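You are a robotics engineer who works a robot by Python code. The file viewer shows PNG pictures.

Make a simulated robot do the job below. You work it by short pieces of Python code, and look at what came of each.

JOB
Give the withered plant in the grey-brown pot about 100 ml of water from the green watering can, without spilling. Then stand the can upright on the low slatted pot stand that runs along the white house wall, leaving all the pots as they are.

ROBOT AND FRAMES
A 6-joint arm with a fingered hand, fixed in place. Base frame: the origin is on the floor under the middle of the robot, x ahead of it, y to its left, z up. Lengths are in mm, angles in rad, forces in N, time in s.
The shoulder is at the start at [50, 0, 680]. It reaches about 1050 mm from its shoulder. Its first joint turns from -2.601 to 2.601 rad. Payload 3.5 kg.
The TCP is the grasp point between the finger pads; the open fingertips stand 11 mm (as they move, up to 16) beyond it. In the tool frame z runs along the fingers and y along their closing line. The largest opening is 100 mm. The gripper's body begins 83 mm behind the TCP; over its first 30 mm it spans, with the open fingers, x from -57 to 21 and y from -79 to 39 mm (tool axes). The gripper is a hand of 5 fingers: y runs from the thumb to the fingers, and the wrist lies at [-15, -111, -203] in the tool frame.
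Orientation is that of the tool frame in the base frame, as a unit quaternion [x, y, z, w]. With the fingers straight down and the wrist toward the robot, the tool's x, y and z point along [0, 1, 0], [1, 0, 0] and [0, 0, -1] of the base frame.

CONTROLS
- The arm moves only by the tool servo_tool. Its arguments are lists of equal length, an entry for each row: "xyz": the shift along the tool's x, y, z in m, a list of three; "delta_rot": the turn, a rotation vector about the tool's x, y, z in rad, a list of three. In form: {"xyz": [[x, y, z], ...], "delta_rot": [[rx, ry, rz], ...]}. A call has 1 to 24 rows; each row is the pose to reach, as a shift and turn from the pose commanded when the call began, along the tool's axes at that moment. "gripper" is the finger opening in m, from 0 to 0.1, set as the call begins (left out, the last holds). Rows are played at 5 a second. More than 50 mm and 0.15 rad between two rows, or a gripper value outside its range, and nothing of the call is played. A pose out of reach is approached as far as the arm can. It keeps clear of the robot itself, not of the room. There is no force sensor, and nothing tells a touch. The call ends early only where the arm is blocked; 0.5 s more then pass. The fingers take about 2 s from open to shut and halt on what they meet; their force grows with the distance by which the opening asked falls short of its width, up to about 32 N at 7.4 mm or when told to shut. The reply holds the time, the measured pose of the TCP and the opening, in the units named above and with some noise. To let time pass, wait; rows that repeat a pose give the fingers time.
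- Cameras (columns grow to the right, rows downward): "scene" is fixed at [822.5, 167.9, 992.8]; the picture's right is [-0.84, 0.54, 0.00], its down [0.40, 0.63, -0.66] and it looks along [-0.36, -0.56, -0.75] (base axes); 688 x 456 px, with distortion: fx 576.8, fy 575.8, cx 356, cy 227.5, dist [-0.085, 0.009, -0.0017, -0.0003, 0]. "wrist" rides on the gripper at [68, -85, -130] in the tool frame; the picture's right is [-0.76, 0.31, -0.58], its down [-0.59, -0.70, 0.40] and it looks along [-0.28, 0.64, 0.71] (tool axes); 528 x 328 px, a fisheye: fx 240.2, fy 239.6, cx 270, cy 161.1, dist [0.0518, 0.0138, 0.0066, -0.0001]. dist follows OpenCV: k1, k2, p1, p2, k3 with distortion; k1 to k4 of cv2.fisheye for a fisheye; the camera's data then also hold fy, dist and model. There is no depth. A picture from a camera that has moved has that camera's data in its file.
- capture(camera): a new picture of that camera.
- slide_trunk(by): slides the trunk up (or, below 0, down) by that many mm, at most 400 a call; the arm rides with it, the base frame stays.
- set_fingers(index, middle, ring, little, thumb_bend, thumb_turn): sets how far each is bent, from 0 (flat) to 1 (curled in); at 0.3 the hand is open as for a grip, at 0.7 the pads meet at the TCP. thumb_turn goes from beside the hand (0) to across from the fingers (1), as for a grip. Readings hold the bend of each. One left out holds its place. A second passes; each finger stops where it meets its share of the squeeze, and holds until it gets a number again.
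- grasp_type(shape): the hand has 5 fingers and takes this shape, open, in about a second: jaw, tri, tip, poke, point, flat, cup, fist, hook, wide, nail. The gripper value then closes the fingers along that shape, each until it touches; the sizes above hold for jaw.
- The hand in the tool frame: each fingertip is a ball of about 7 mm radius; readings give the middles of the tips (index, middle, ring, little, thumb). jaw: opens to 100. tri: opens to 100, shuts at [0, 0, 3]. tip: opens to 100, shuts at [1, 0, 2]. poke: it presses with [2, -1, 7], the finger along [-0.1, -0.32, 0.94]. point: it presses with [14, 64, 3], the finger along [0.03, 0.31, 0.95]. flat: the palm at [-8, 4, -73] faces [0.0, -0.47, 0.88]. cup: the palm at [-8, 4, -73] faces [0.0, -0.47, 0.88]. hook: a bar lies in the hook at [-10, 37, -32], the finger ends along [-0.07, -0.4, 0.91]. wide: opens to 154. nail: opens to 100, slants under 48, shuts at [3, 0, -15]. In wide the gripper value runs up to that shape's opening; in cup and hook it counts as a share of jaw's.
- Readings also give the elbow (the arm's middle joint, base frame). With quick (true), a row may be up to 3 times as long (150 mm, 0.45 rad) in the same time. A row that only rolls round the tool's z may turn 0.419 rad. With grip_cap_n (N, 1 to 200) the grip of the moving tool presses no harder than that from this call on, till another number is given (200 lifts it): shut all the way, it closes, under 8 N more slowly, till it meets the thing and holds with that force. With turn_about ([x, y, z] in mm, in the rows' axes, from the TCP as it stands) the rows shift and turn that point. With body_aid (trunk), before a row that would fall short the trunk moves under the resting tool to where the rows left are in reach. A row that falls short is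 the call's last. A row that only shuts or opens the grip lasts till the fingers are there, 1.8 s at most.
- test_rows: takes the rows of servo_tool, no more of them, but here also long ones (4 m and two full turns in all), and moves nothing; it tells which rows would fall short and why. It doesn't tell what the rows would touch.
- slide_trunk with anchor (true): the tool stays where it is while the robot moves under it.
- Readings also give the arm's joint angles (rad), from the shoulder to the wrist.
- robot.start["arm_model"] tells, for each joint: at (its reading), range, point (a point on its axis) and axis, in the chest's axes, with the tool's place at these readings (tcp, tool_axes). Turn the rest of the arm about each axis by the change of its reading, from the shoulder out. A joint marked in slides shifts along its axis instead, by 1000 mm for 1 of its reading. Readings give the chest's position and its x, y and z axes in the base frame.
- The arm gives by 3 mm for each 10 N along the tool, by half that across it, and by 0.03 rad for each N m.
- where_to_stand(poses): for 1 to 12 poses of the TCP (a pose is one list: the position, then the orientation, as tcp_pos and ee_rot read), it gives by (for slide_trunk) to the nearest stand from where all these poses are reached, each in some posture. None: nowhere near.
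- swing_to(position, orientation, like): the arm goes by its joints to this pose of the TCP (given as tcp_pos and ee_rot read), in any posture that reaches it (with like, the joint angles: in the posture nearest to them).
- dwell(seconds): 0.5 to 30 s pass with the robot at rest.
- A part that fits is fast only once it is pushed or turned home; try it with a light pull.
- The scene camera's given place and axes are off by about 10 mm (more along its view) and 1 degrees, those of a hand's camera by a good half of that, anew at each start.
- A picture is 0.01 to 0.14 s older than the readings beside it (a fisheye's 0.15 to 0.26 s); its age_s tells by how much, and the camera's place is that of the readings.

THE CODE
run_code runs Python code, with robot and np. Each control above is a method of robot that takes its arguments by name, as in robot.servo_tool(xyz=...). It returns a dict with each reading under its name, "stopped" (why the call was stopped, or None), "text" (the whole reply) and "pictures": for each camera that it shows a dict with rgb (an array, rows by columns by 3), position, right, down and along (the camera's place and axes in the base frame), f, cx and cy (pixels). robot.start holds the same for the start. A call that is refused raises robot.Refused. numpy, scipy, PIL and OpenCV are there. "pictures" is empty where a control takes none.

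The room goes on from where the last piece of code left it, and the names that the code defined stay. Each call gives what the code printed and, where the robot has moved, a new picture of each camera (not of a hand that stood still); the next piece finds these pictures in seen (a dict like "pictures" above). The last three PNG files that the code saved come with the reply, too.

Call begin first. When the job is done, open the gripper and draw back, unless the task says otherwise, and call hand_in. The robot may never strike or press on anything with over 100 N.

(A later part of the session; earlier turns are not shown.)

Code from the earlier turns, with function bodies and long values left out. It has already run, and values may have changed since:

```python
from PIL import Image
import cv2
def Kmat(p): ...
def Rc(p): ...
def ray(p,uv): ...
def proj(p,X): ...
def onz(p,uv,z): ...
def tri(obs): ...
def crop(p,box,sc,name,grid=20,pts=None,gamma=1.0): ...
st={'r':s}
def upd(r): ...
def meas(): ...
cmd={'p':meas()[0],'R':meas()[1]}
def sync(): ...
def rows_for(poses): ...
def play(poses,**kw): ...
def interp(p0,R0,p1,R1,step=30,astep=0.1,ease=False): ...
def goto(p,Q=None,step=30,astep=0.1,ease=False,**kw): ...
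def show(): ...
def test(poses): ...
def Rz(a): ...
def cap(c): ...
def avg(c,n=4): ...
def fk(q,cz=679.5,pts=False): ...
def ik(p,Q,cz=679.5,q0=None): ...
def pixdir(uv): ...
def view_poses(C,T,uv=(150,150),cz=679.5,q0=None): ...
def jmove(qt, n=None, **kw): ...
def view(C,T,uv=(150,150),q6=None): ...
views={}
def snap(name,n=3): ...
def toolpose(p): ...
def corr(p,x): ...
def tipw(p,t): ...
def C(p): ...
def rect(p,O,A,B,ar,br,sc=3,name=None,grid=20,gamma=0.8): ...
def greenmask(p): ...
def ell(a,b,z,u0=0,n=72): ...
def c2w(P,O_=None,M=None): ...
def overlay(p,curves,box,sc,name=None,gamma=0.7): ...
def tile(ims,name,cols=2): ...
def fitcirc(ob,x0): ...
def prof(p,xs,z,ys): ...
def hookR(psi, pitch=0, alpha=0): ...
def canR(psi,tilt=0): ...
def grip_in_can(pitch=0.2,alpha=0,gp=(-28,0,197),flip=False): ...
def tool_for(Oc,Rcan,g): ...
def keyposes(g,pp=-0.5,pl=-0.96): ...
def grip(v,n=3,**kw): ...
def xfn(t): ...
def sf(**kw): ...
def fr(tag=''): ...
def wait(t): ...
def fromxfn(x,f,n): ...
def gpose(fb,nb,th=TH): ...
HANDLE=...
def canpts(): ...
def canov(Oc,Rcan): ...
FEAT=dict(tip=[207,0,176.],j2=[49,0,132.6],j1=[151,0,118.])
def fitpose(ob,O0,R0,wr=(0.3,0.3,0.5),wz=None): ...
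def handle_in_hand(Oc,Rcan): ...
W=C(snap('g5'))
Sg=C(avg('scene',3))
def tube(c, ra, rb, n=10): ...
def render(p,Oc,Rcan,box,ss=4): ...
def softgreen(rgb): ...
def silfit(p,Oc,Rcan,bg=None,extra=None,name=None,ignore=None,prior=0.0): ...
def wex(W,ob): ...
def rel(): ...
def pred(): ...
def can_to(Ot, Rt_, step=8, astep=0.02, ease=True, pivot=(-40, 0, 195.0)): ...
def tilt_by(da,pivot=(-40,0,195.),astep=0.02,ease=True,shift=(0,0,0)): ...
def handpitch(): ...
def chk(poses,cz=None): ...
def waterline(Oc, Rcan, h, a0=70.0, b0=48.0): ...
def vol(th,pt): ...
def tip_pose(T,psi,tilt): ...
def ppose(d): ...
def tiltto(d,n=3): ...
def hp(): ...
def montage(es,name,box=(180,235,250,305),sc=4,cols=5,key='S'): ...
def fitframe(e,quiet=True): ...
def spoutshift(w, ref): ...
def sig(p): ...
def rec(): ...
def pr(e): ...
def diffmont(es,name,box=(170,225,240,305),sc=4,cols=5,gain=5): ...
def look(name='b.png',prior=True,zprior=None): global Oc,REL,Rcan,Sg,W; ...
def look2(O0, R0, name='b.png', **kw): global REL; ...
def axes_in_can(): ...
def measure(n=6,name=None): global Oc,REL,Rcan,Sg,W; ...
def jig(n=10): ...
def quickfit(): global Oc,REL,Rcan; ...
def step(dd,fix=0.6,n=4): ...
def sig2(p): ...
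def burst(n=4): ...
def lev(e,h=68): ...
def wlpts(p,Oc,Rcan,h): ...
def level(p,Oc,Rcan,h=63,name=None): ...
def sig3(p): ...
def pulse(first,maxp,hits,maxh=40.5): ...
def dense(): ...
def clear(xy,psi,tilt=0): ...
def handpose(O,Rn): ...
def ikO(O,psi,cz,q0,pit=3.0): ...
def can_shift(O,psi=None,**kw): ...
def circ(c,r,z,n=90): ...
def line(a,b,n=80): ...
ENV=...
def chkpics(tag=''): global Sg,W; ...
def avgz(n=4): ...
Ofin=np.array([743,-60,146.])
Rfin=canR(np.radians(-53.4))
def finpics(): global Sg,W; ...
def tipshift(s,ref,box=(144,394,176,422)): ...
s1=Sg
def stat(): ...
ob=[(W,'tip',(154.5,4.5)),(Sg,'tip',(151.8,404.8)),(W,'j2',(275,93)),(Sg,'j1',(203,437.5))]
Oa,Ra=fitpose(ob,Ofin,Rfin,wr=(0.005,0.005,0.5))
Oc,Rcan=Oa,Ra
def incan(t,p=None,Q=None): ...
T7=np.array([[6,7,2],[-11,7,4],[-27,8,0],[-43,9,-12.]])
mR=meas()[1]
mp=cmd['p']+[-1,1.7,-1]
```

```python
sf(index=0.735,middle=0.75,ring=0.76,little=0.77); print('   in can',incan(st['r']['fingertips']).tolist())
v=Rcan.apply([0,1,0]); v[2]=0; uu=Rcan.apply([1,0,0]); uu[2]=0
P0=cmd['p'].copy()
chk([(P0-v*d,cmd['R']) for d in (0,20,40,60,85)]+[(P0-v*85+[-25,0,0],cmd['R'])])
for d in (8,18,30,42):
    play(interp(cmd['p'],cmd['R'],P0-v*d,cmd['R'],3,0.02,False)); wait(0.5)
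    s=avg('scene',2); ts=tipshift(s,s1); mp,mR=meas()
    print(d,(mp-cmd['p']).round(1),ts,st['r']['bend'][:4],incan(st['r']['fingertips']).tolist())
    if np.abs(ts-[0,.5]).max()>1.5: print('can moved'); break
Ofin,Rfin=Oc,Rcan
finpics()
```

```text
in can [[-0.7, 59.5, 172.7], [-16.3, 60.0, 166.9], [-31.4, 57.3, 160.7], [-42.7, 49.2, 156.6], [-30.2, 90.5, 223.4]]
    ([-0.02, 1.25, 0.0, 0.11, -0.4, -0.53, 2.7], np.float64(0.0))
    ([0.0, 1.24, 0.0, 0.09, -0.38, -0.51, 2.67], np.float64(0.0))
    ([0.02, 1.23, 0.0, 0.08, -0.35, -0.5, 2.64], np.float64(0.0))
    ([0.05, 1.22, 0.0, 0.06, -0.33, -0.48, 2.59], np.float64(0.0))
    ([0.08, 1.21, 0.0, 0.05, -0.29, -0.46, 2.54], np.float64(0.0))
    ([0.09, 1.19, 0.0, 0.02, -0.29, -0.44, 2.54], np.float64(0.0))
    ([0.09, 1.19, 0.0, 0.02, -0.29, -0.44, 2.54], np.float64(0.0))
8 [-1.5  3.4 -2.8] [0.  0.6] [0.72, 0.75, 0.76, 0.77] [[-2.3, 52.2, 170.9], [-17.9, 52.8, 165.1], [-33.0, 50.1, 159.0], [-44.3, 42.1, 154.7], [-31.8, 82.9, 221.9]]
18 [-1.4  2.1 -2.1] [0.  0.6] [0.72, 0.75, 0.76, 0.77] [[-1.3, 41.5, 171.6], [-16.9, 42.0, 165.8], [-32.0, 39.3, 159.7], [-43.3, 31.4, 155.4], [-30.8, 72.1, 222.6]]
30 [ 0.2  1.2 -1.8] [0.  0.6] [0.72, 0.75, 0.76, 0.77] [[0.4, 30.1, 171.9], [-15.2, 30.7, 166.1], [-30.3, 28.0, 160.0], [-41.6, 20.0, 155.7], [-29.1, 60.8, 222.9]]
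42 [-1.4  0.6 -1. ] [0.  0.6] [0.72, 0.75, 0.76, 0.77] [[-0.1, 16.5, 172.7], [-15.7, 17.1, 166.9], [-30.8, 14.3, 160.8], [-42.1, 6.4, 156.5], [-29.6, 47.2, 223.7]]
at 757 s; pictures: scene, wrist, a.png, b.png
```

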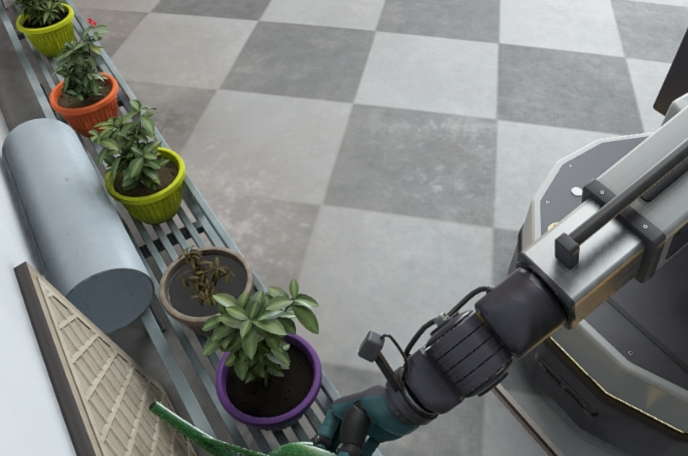

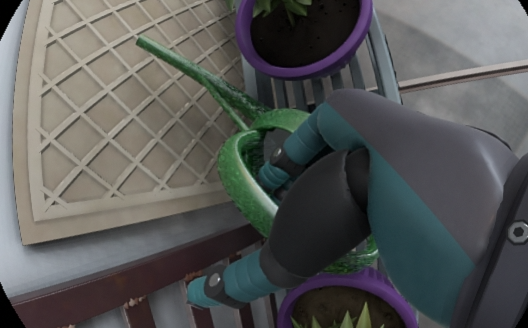

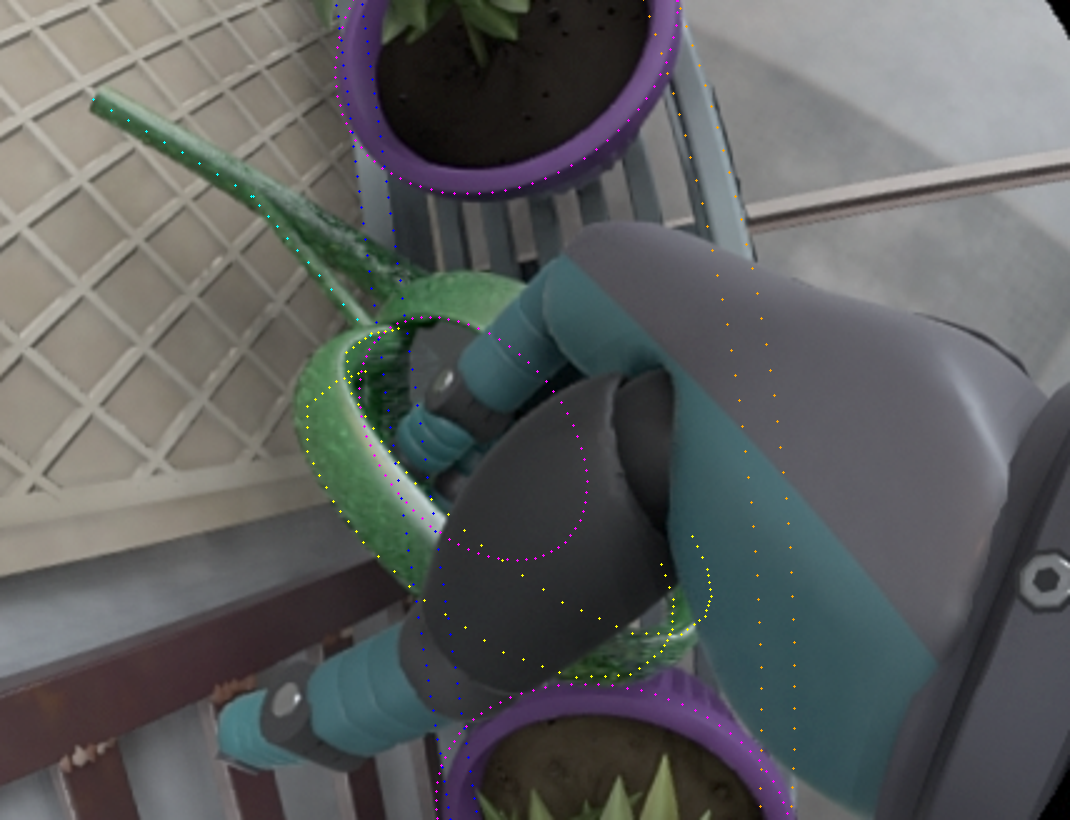

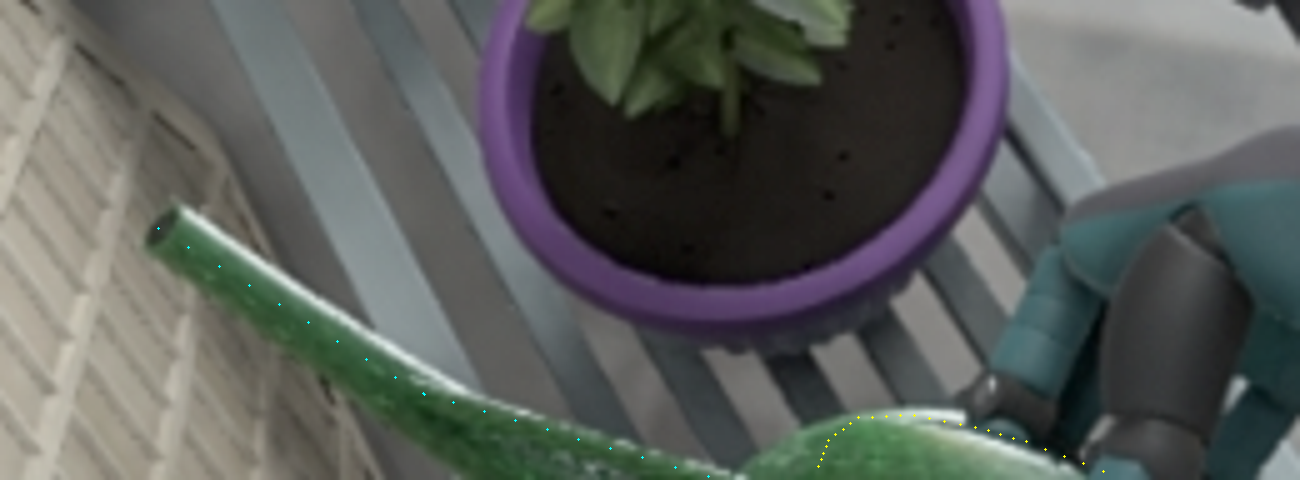

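```python
for d in (54,66,78,88):
    play(interp(cmd['p'],cmd['R'],P0-v*d,cmd['R'],3,0.02,False)); wait(0.5)
    s=avg('scene',2); ts=tipshift(s,s1); mp,mR=meas()
    print(d,(mp-cmd['p']).round(1),ts,st['r']['bend'][:4],incan(st['r']['fingertips']).tolist())
    if np.abs(ts-[0,.5]).max()>1.5: print('can moved'); break
finpics(); show()
```

```text
54 [-2.2  2.1 -2. ] [0.  0.6] [0.72, 0.75, 0.76, 0.77] [[-1.8, 4.8, 171.7], [-17.4, 5.4, 165.9], [-32.5, 2.7, 159.8], [-43.8, -5.3, 155.5], [-31.3, 35.5, 222.7]]
66 [-0.4  0.9 -1.8] [0.  0.6] [0.72, 0.75, 0.76, 0.77] [[0.3, -6.5, 171.9], [-15.3, -6.0, 166.1], [-30.4, -8.7, 160.0], [-41.7, -16.6, 155.7], [-29.2, 24.1, 222.9]]
78 [-0.9  2.  -2.8] [-0.2  0.4] [0.72, 0.75, 0.76, 0.77] [[-0.9, -18.3, 170.9], [-16.4, -17.7, 165.1], [-31.5, -20.4, 159.0], [-42.9, -28.4, 154.7], [-30.4, 12.4, 221.9]]
88 [-0.7  1.8 -2.5] [0.  0.6] [0.72, 0.75, 0.76, 0.77] [[-0.6, -28.2, 171.2], [-16.2, -27.6, 165.4], [-31.3, -30.3, 159.3], [-42.6, -38.3, 155.0], [-30.1, 2.5, 222.2]]
t 763.3 tcp [717.8 -69.7 317. ] err [-0.719  1.8   -2.458] rot err [-0.002  0.006  0.004] open 52.0 q [0.087, 1.204, 0.0, 0.045, -0.271, -0.461, 2.515] chest z 648.9
at 763 s; pictures: scene, wrist, a.png, b.png
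```

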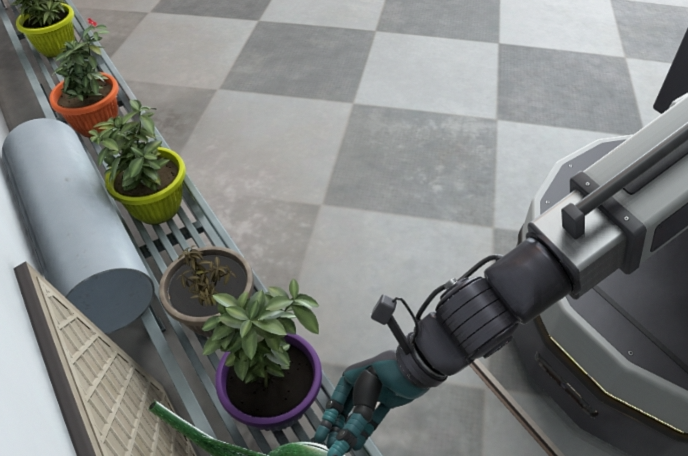

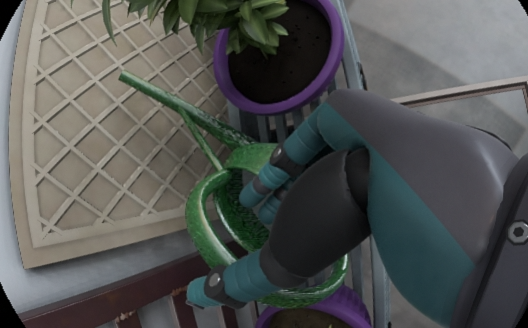

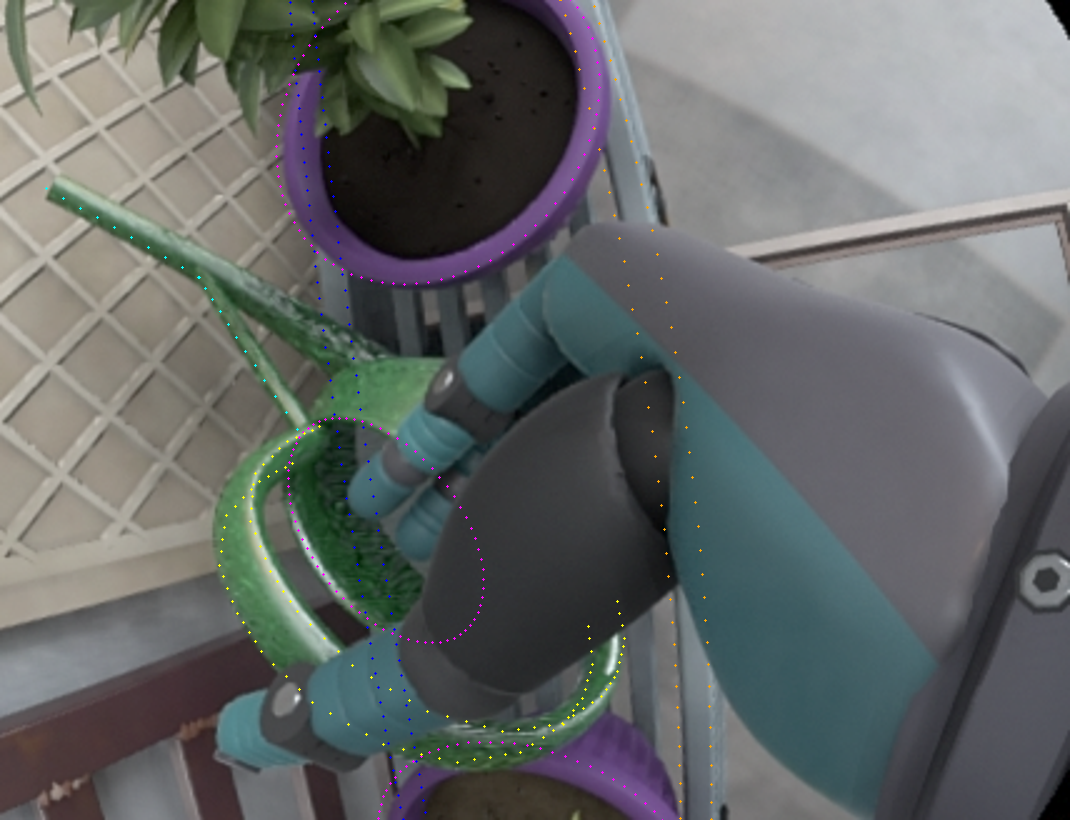

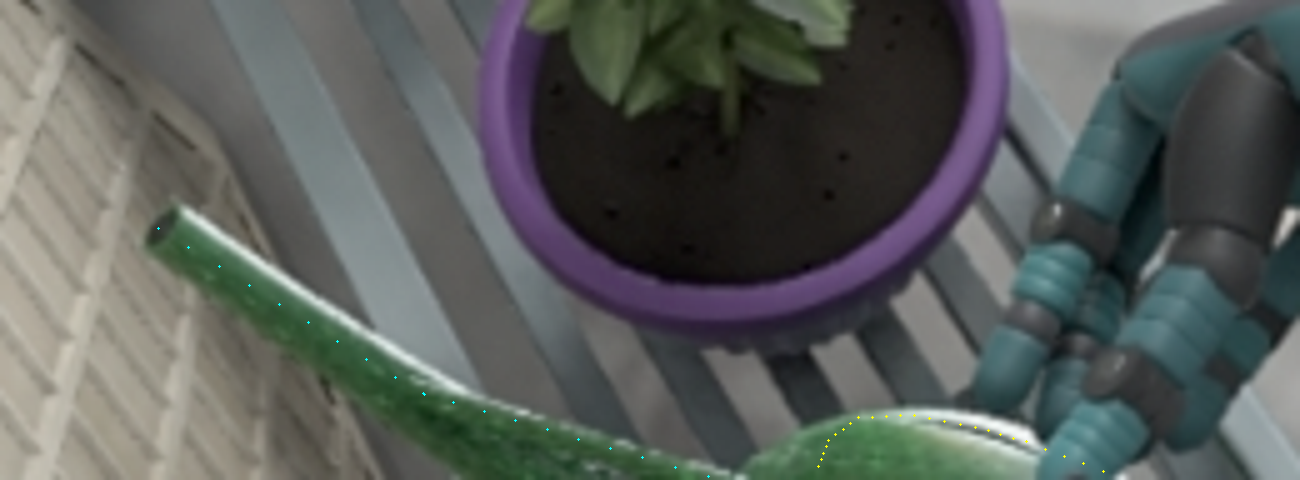

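```python
goto(cmd['p']+[-12,0,6],step=3); wait(0.5)
cp=cmd['p'].copy(); r=upd(robot.slide_trunk(by=90)); wait(0.5); cmd['p']=cp+[0,0,90]; show(); print(tipshift(avg('scene',2),s1))
views['fin1']=avg('wrist',3)
cp=cmd['p'].copy(); r=upd(robot.slide_trunk(by=150)); wait(0.5); cmd['p']=cp+[0,0,150]; show()
upd(robot.grasp_type(shape='jaw')); fr(); print(tipshift(avg('scene',2),s1))
finpics()
```

```text
t 764.7 tcp [705.6 -68.8 322.8] err [-0.919  2.7   -2.658] rot err [-0.002  0.006  0.004] open 52.0 q [0.089, 1.206, 0.0, 0.031, -0.269, -0.463, 2.512] chest z 648.9
t 767.2 tcp [705.6 -69.6 413.2] err [-0.919  1.9   -2.258] rot err [-0.002  0.006  0.004] open 52.0 q [0.089, 1.213, 0.0, 0.03, -0.264, -0.469, 2.506] chest z 735.9
[0.  0.6]
t 770.0 tcp [706.1 -69.5 564.2] err [-0.419  2.    -1.258] rot err [-0.002  0.006  0.004] open 52.0 q [0.089, 1.215, 0.0, 0.03, -0.264, -0.469, 2.506] chest z 885.9
 770.9 98.9 [0.32, 0.33, 0.35, 0.37, 0.3, 0.99] [[6.0, 48.0, -25.0], [-11.0, 50.0, -20.0], [-28.0, 45.0, -22.0], [-45.0, 34.0, -37.0], [0.0, -51.0, 31.0]]
[0.  0.6]
at 771 s; pictures: scene, wrist, a.png, b.png
```

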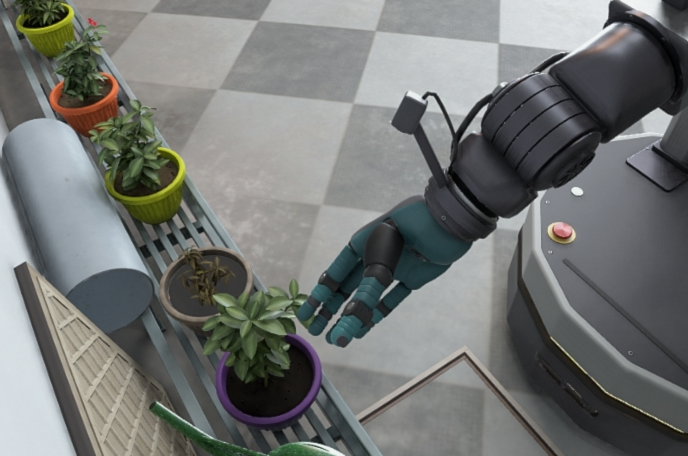

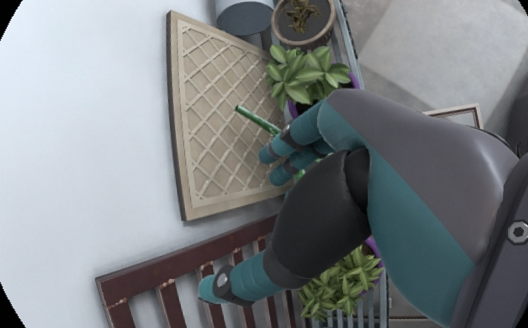

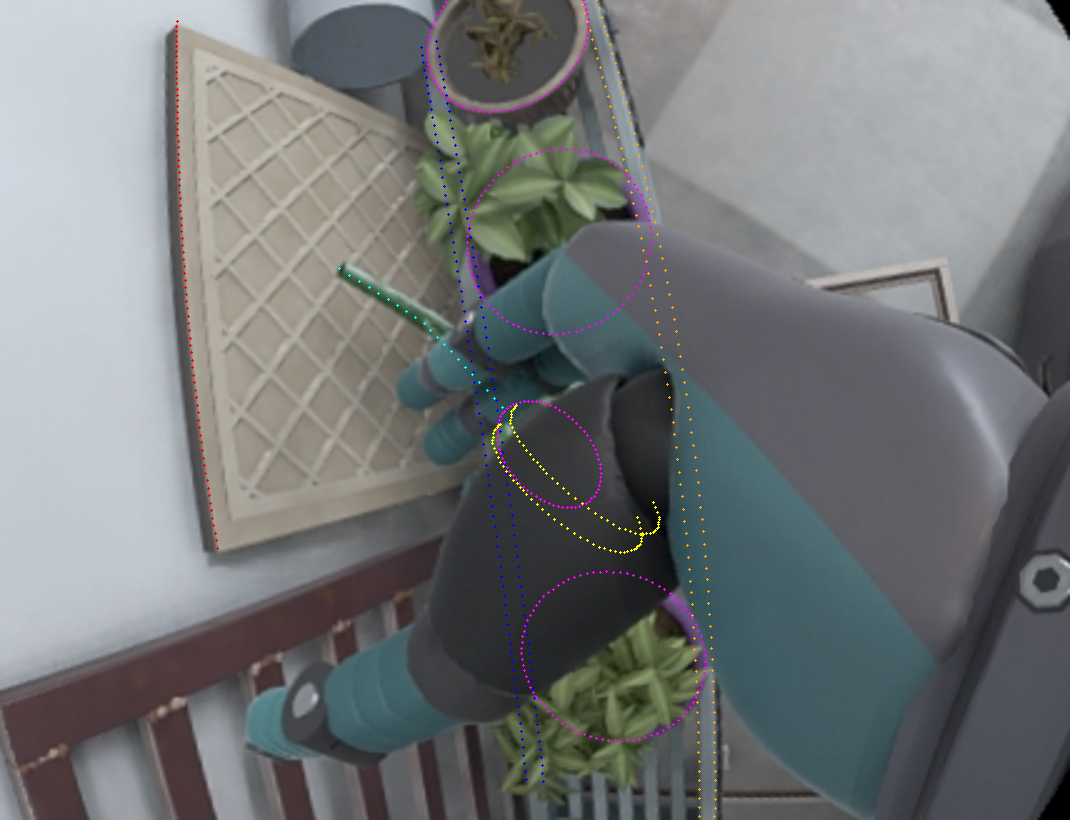

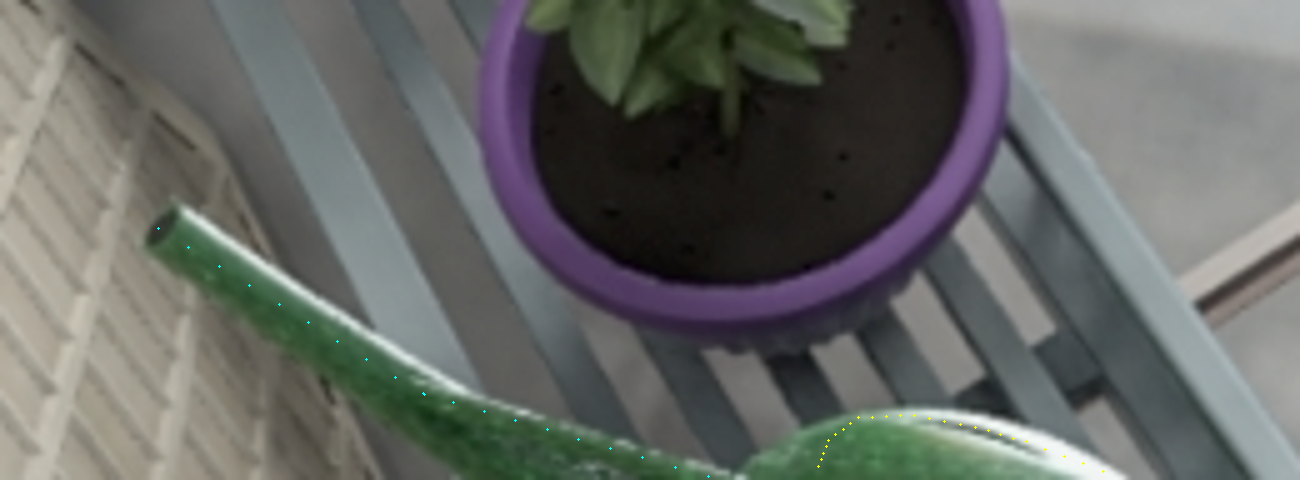

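```python
cz=st['r']['chest position'][2]
for Cc in ([600,-60,640],[560,-100,640],[620,-60,700]):
    o=view_poses(np.array(Cc,float),np.array([745,-57,230.]),(150,150),cz)
    print(Cc,[(p.round(0).tolist(),q.round(2).tolist()) for p,Q,q in sorted(o,key=lambda x:abs(x[2][6]-2.5))[:4]])
s0=robot.start['pictures']['scene']['rgb']; sN=avg('scene',3)['rgb']
Image.fromarray(np.hstack([s0[:,:400],sN[:,:400]]).astype(np.uint8)).resize((1600,912),Image.BICUBIC).save('a.png')
for nm,(x0,y0,x1,y1) in dict(P1=(205,280,325,425),grey=(158,243,255,320),lime=(90,100,190,222),orange=(48,20,122,120),lime2=(15,12,80,58)).items():
    g=lambda a: cv2.cvtColor(a.astype(np.uint8),cv2.COLOR_RGB2GRAY).astype(np.float32)
    a=g(s0)[y0:y1,x0:x1]; b=g(sN)[y0-8:y1+8,x0-8:x1+8]
    m=cv2.matchTemplate(b,a,cv2.TM_CCOEFF_NORMED); _,mx,_,l=cv2.minMaxLoc(m); print(nm,l[0]-8,l[1]-8,round(mx,3))
```

```text
[600, -60, 640] [([593.0, 10.0, 486.0], [0.0, 1.22, 0.0, 0.03, 0.04, -1.1, 2.59]), ([582.0, -3.0, 481.0], [0.02, 1.2, 0.0, 0.02, -0.0, -1.08, 2.4]), ([607.0, 20.0, 491.0], [-0.01, 1.23, 0.0, 0.04, 0.09, -1.1, 2.78]), ([572.0, -18.0, 478.0], [0.05, 1.19, 0.0, 0.02, -0.05, -1.06, 2.2])]
[560, -100, 640] [([592.0, -0.0, 507.0], [0.08, 1.22, 0.0, 0.01, 0.27, -1.02, 2.77]), ([599.0, 1.0, 510.0], [0.08, 1.23, 0.0, 0.01, 0.29, -1.02, 2.85]), ([687.0, -139.0, 535.0], [0.28, 1.31, 0.0, 0.09, -2.73, 0.75, 1.85]), ([549.0, -131.0, 474.0], [0.32, 1.15, 0.0, 0.0, 0.0, -0.78, 0.92])]
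[620, -60, 700] [([590.0, -2.0, 544.0], [0.02, 1.34, 0.0, 0.03, -0.0, -1.3, 2.42]), ([602.0, 11.0, 547.0], [0.0, 1.35, 0.0, 0.04, 0.04, -1.31, 2.62]), ([580.0, -16.0, 541.0], [0.05, 1.34, 0.0, 0.02, -0.04, -1.29, 2.21]), ([617.0, 21.0, 551.0], [-0.01, 1.36, 0.0, 0.05, 0.09, -1.31, 2.82])]
P1 0 0 0.655
grey 0 0 0.717
lime 0 0 0.999
orange 0 0 1.0
lime2 0 0 1.0
at 771 s; pictures: a.png
```

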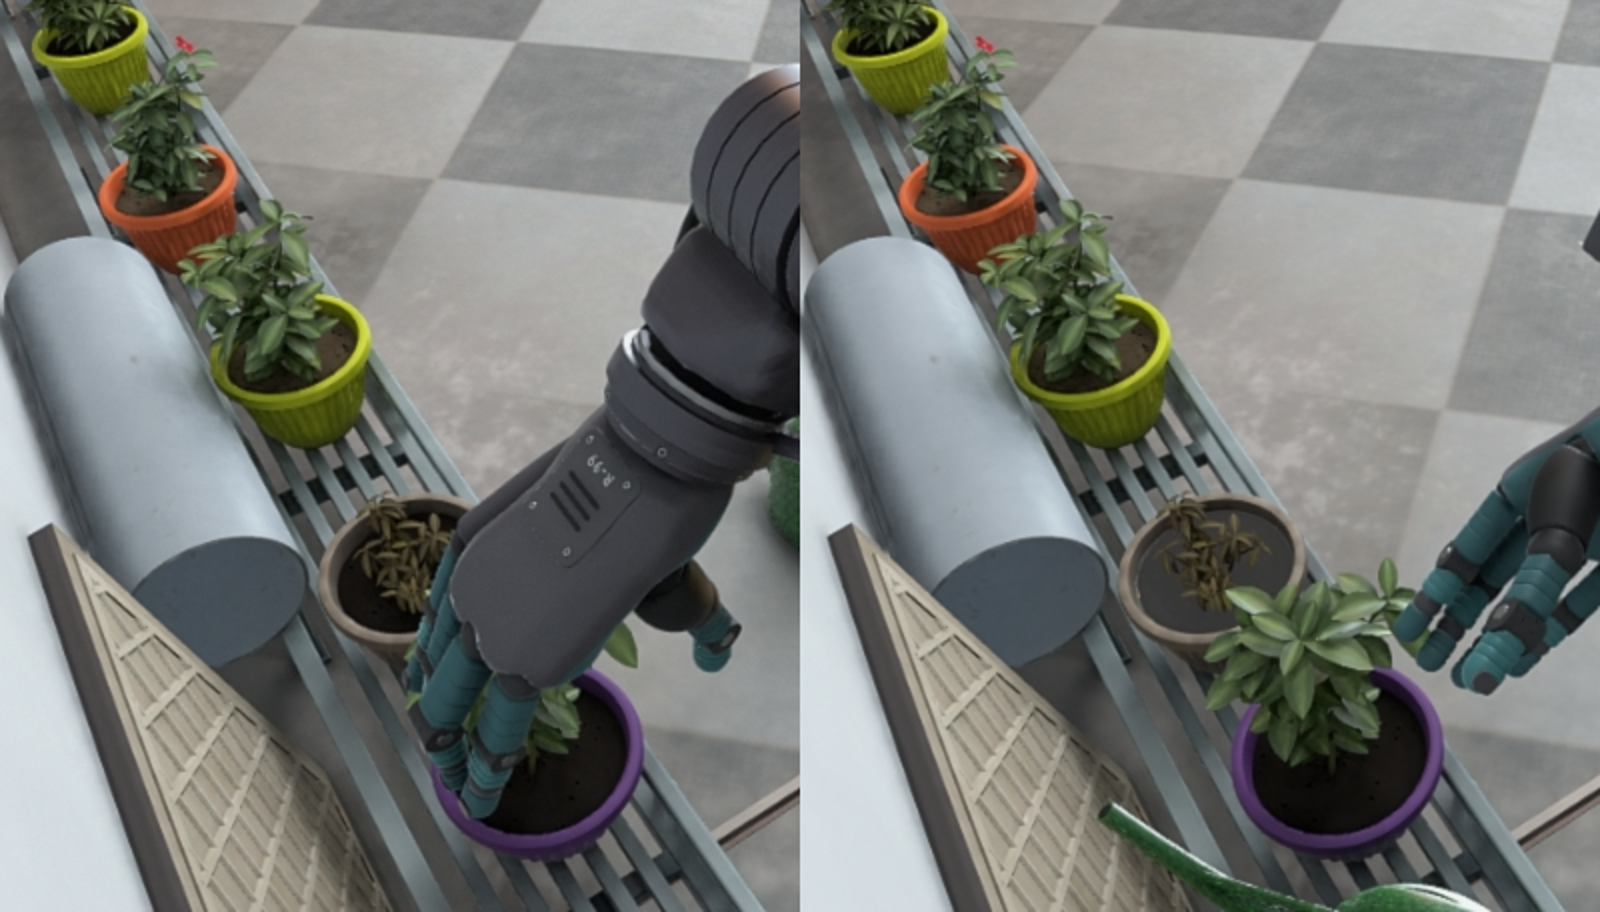

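```python
o=view_poses(np.array([620,-60,700.]),np.array([745,-57,230.]),(150,150),cz)
p,Q,q=min(o,key=lambda x:abs(x[2][6]-2.42))
jmove(q); wait(2.0)
W=C(avg('wrist',4))
crop(W,(20,20,280,290),4,'a.png',grid=0,gamma=0.8)
overlay(W,ENV+canov(Ofin,Rfin),(20,20,280,290),4,'b.png',gamma=0.8)
print(tipshift(avg('scene',2),s1)); fr()
```

```text
min z 539.1422136738512
t 773.2 tcp [587.9  -0.7 541.5] err [-2.117  0.835 -2.193] rot err [-0.002  0.003  0.003] open 99.6 q [0.023, 1.34, 0.0, 0.03, -0.002, -1.304, 2.412] chest z 885.9
[0.  0.6]
 775.2 99.6 [0.3, 0.3, 0.3, 0.3, 0.27, 0.97] [[6.0, 48.0, -26.0], [-11.0, 52.0, -23.0], [-28.0, 51.0, -27.0], [-44.0, 36.0, -43.0], [-0.0, -50.0, 30.0]]
at 775 s; pictures: scene, wrist, a.png, b.png
```

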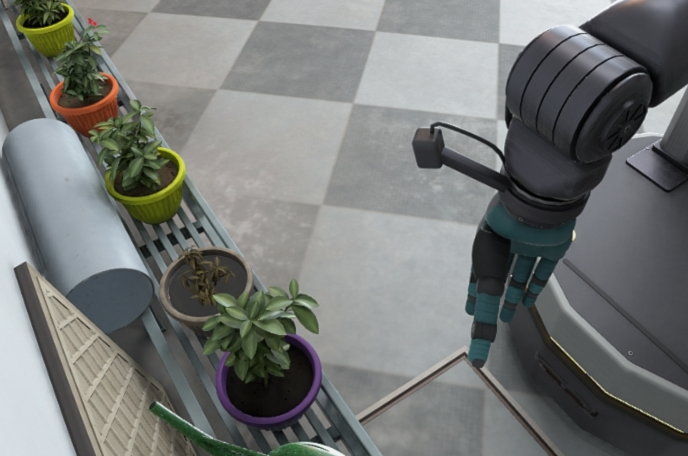

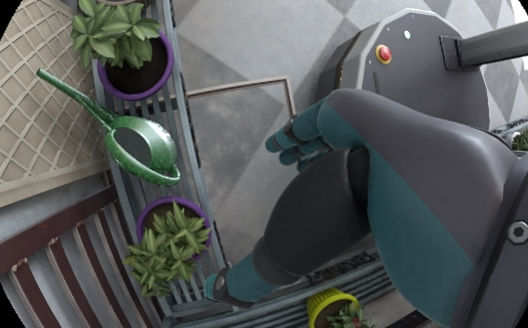

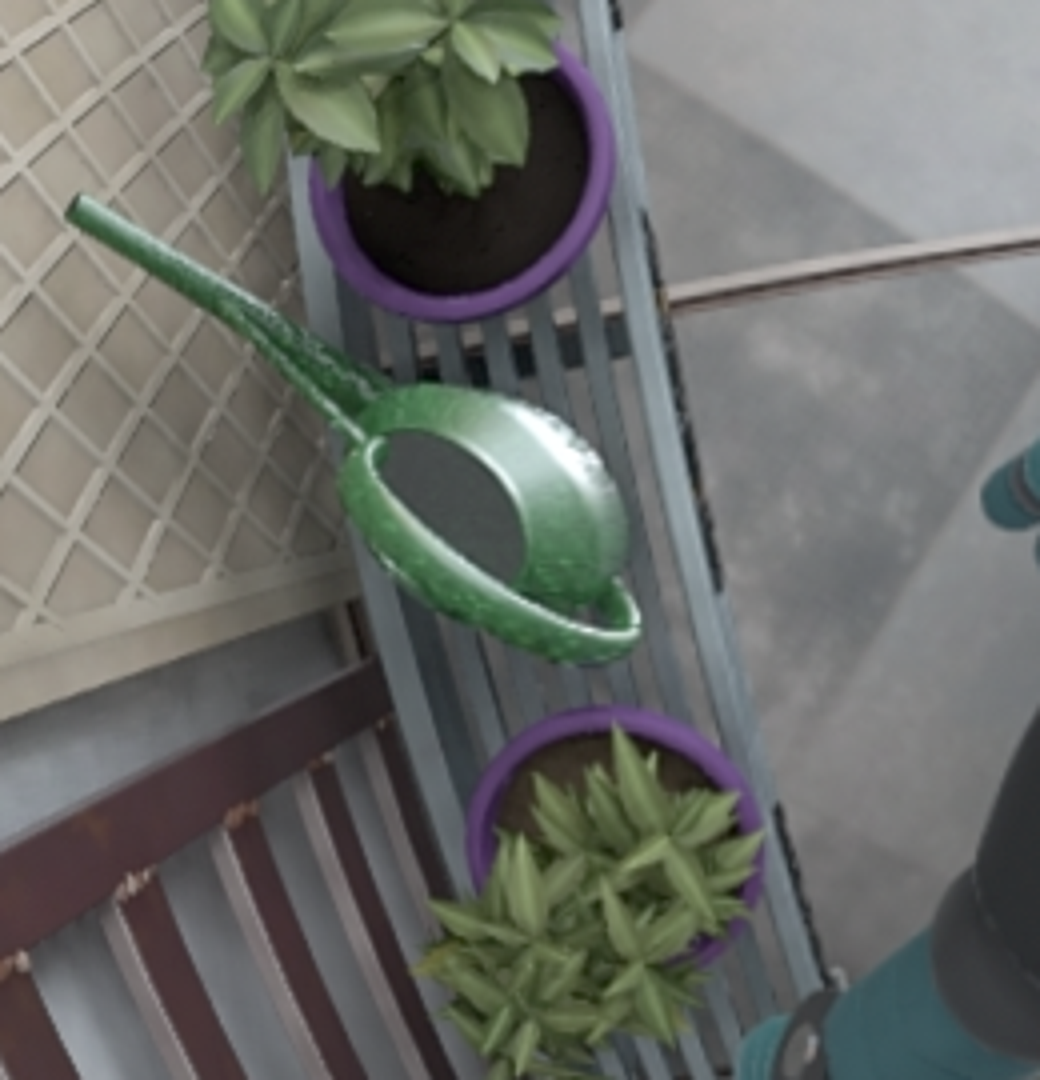

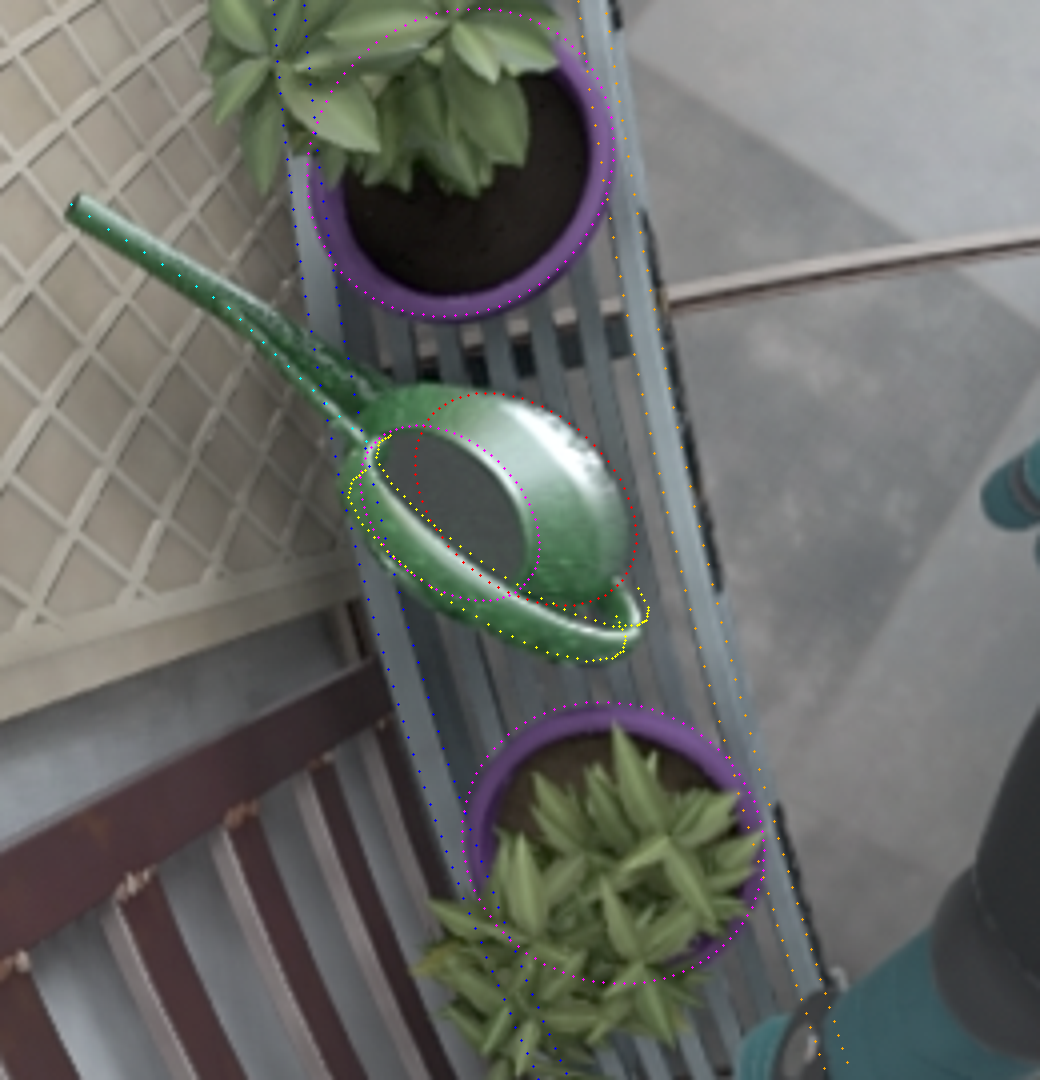

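Request:
hand_in()

```text
Handed in.
```

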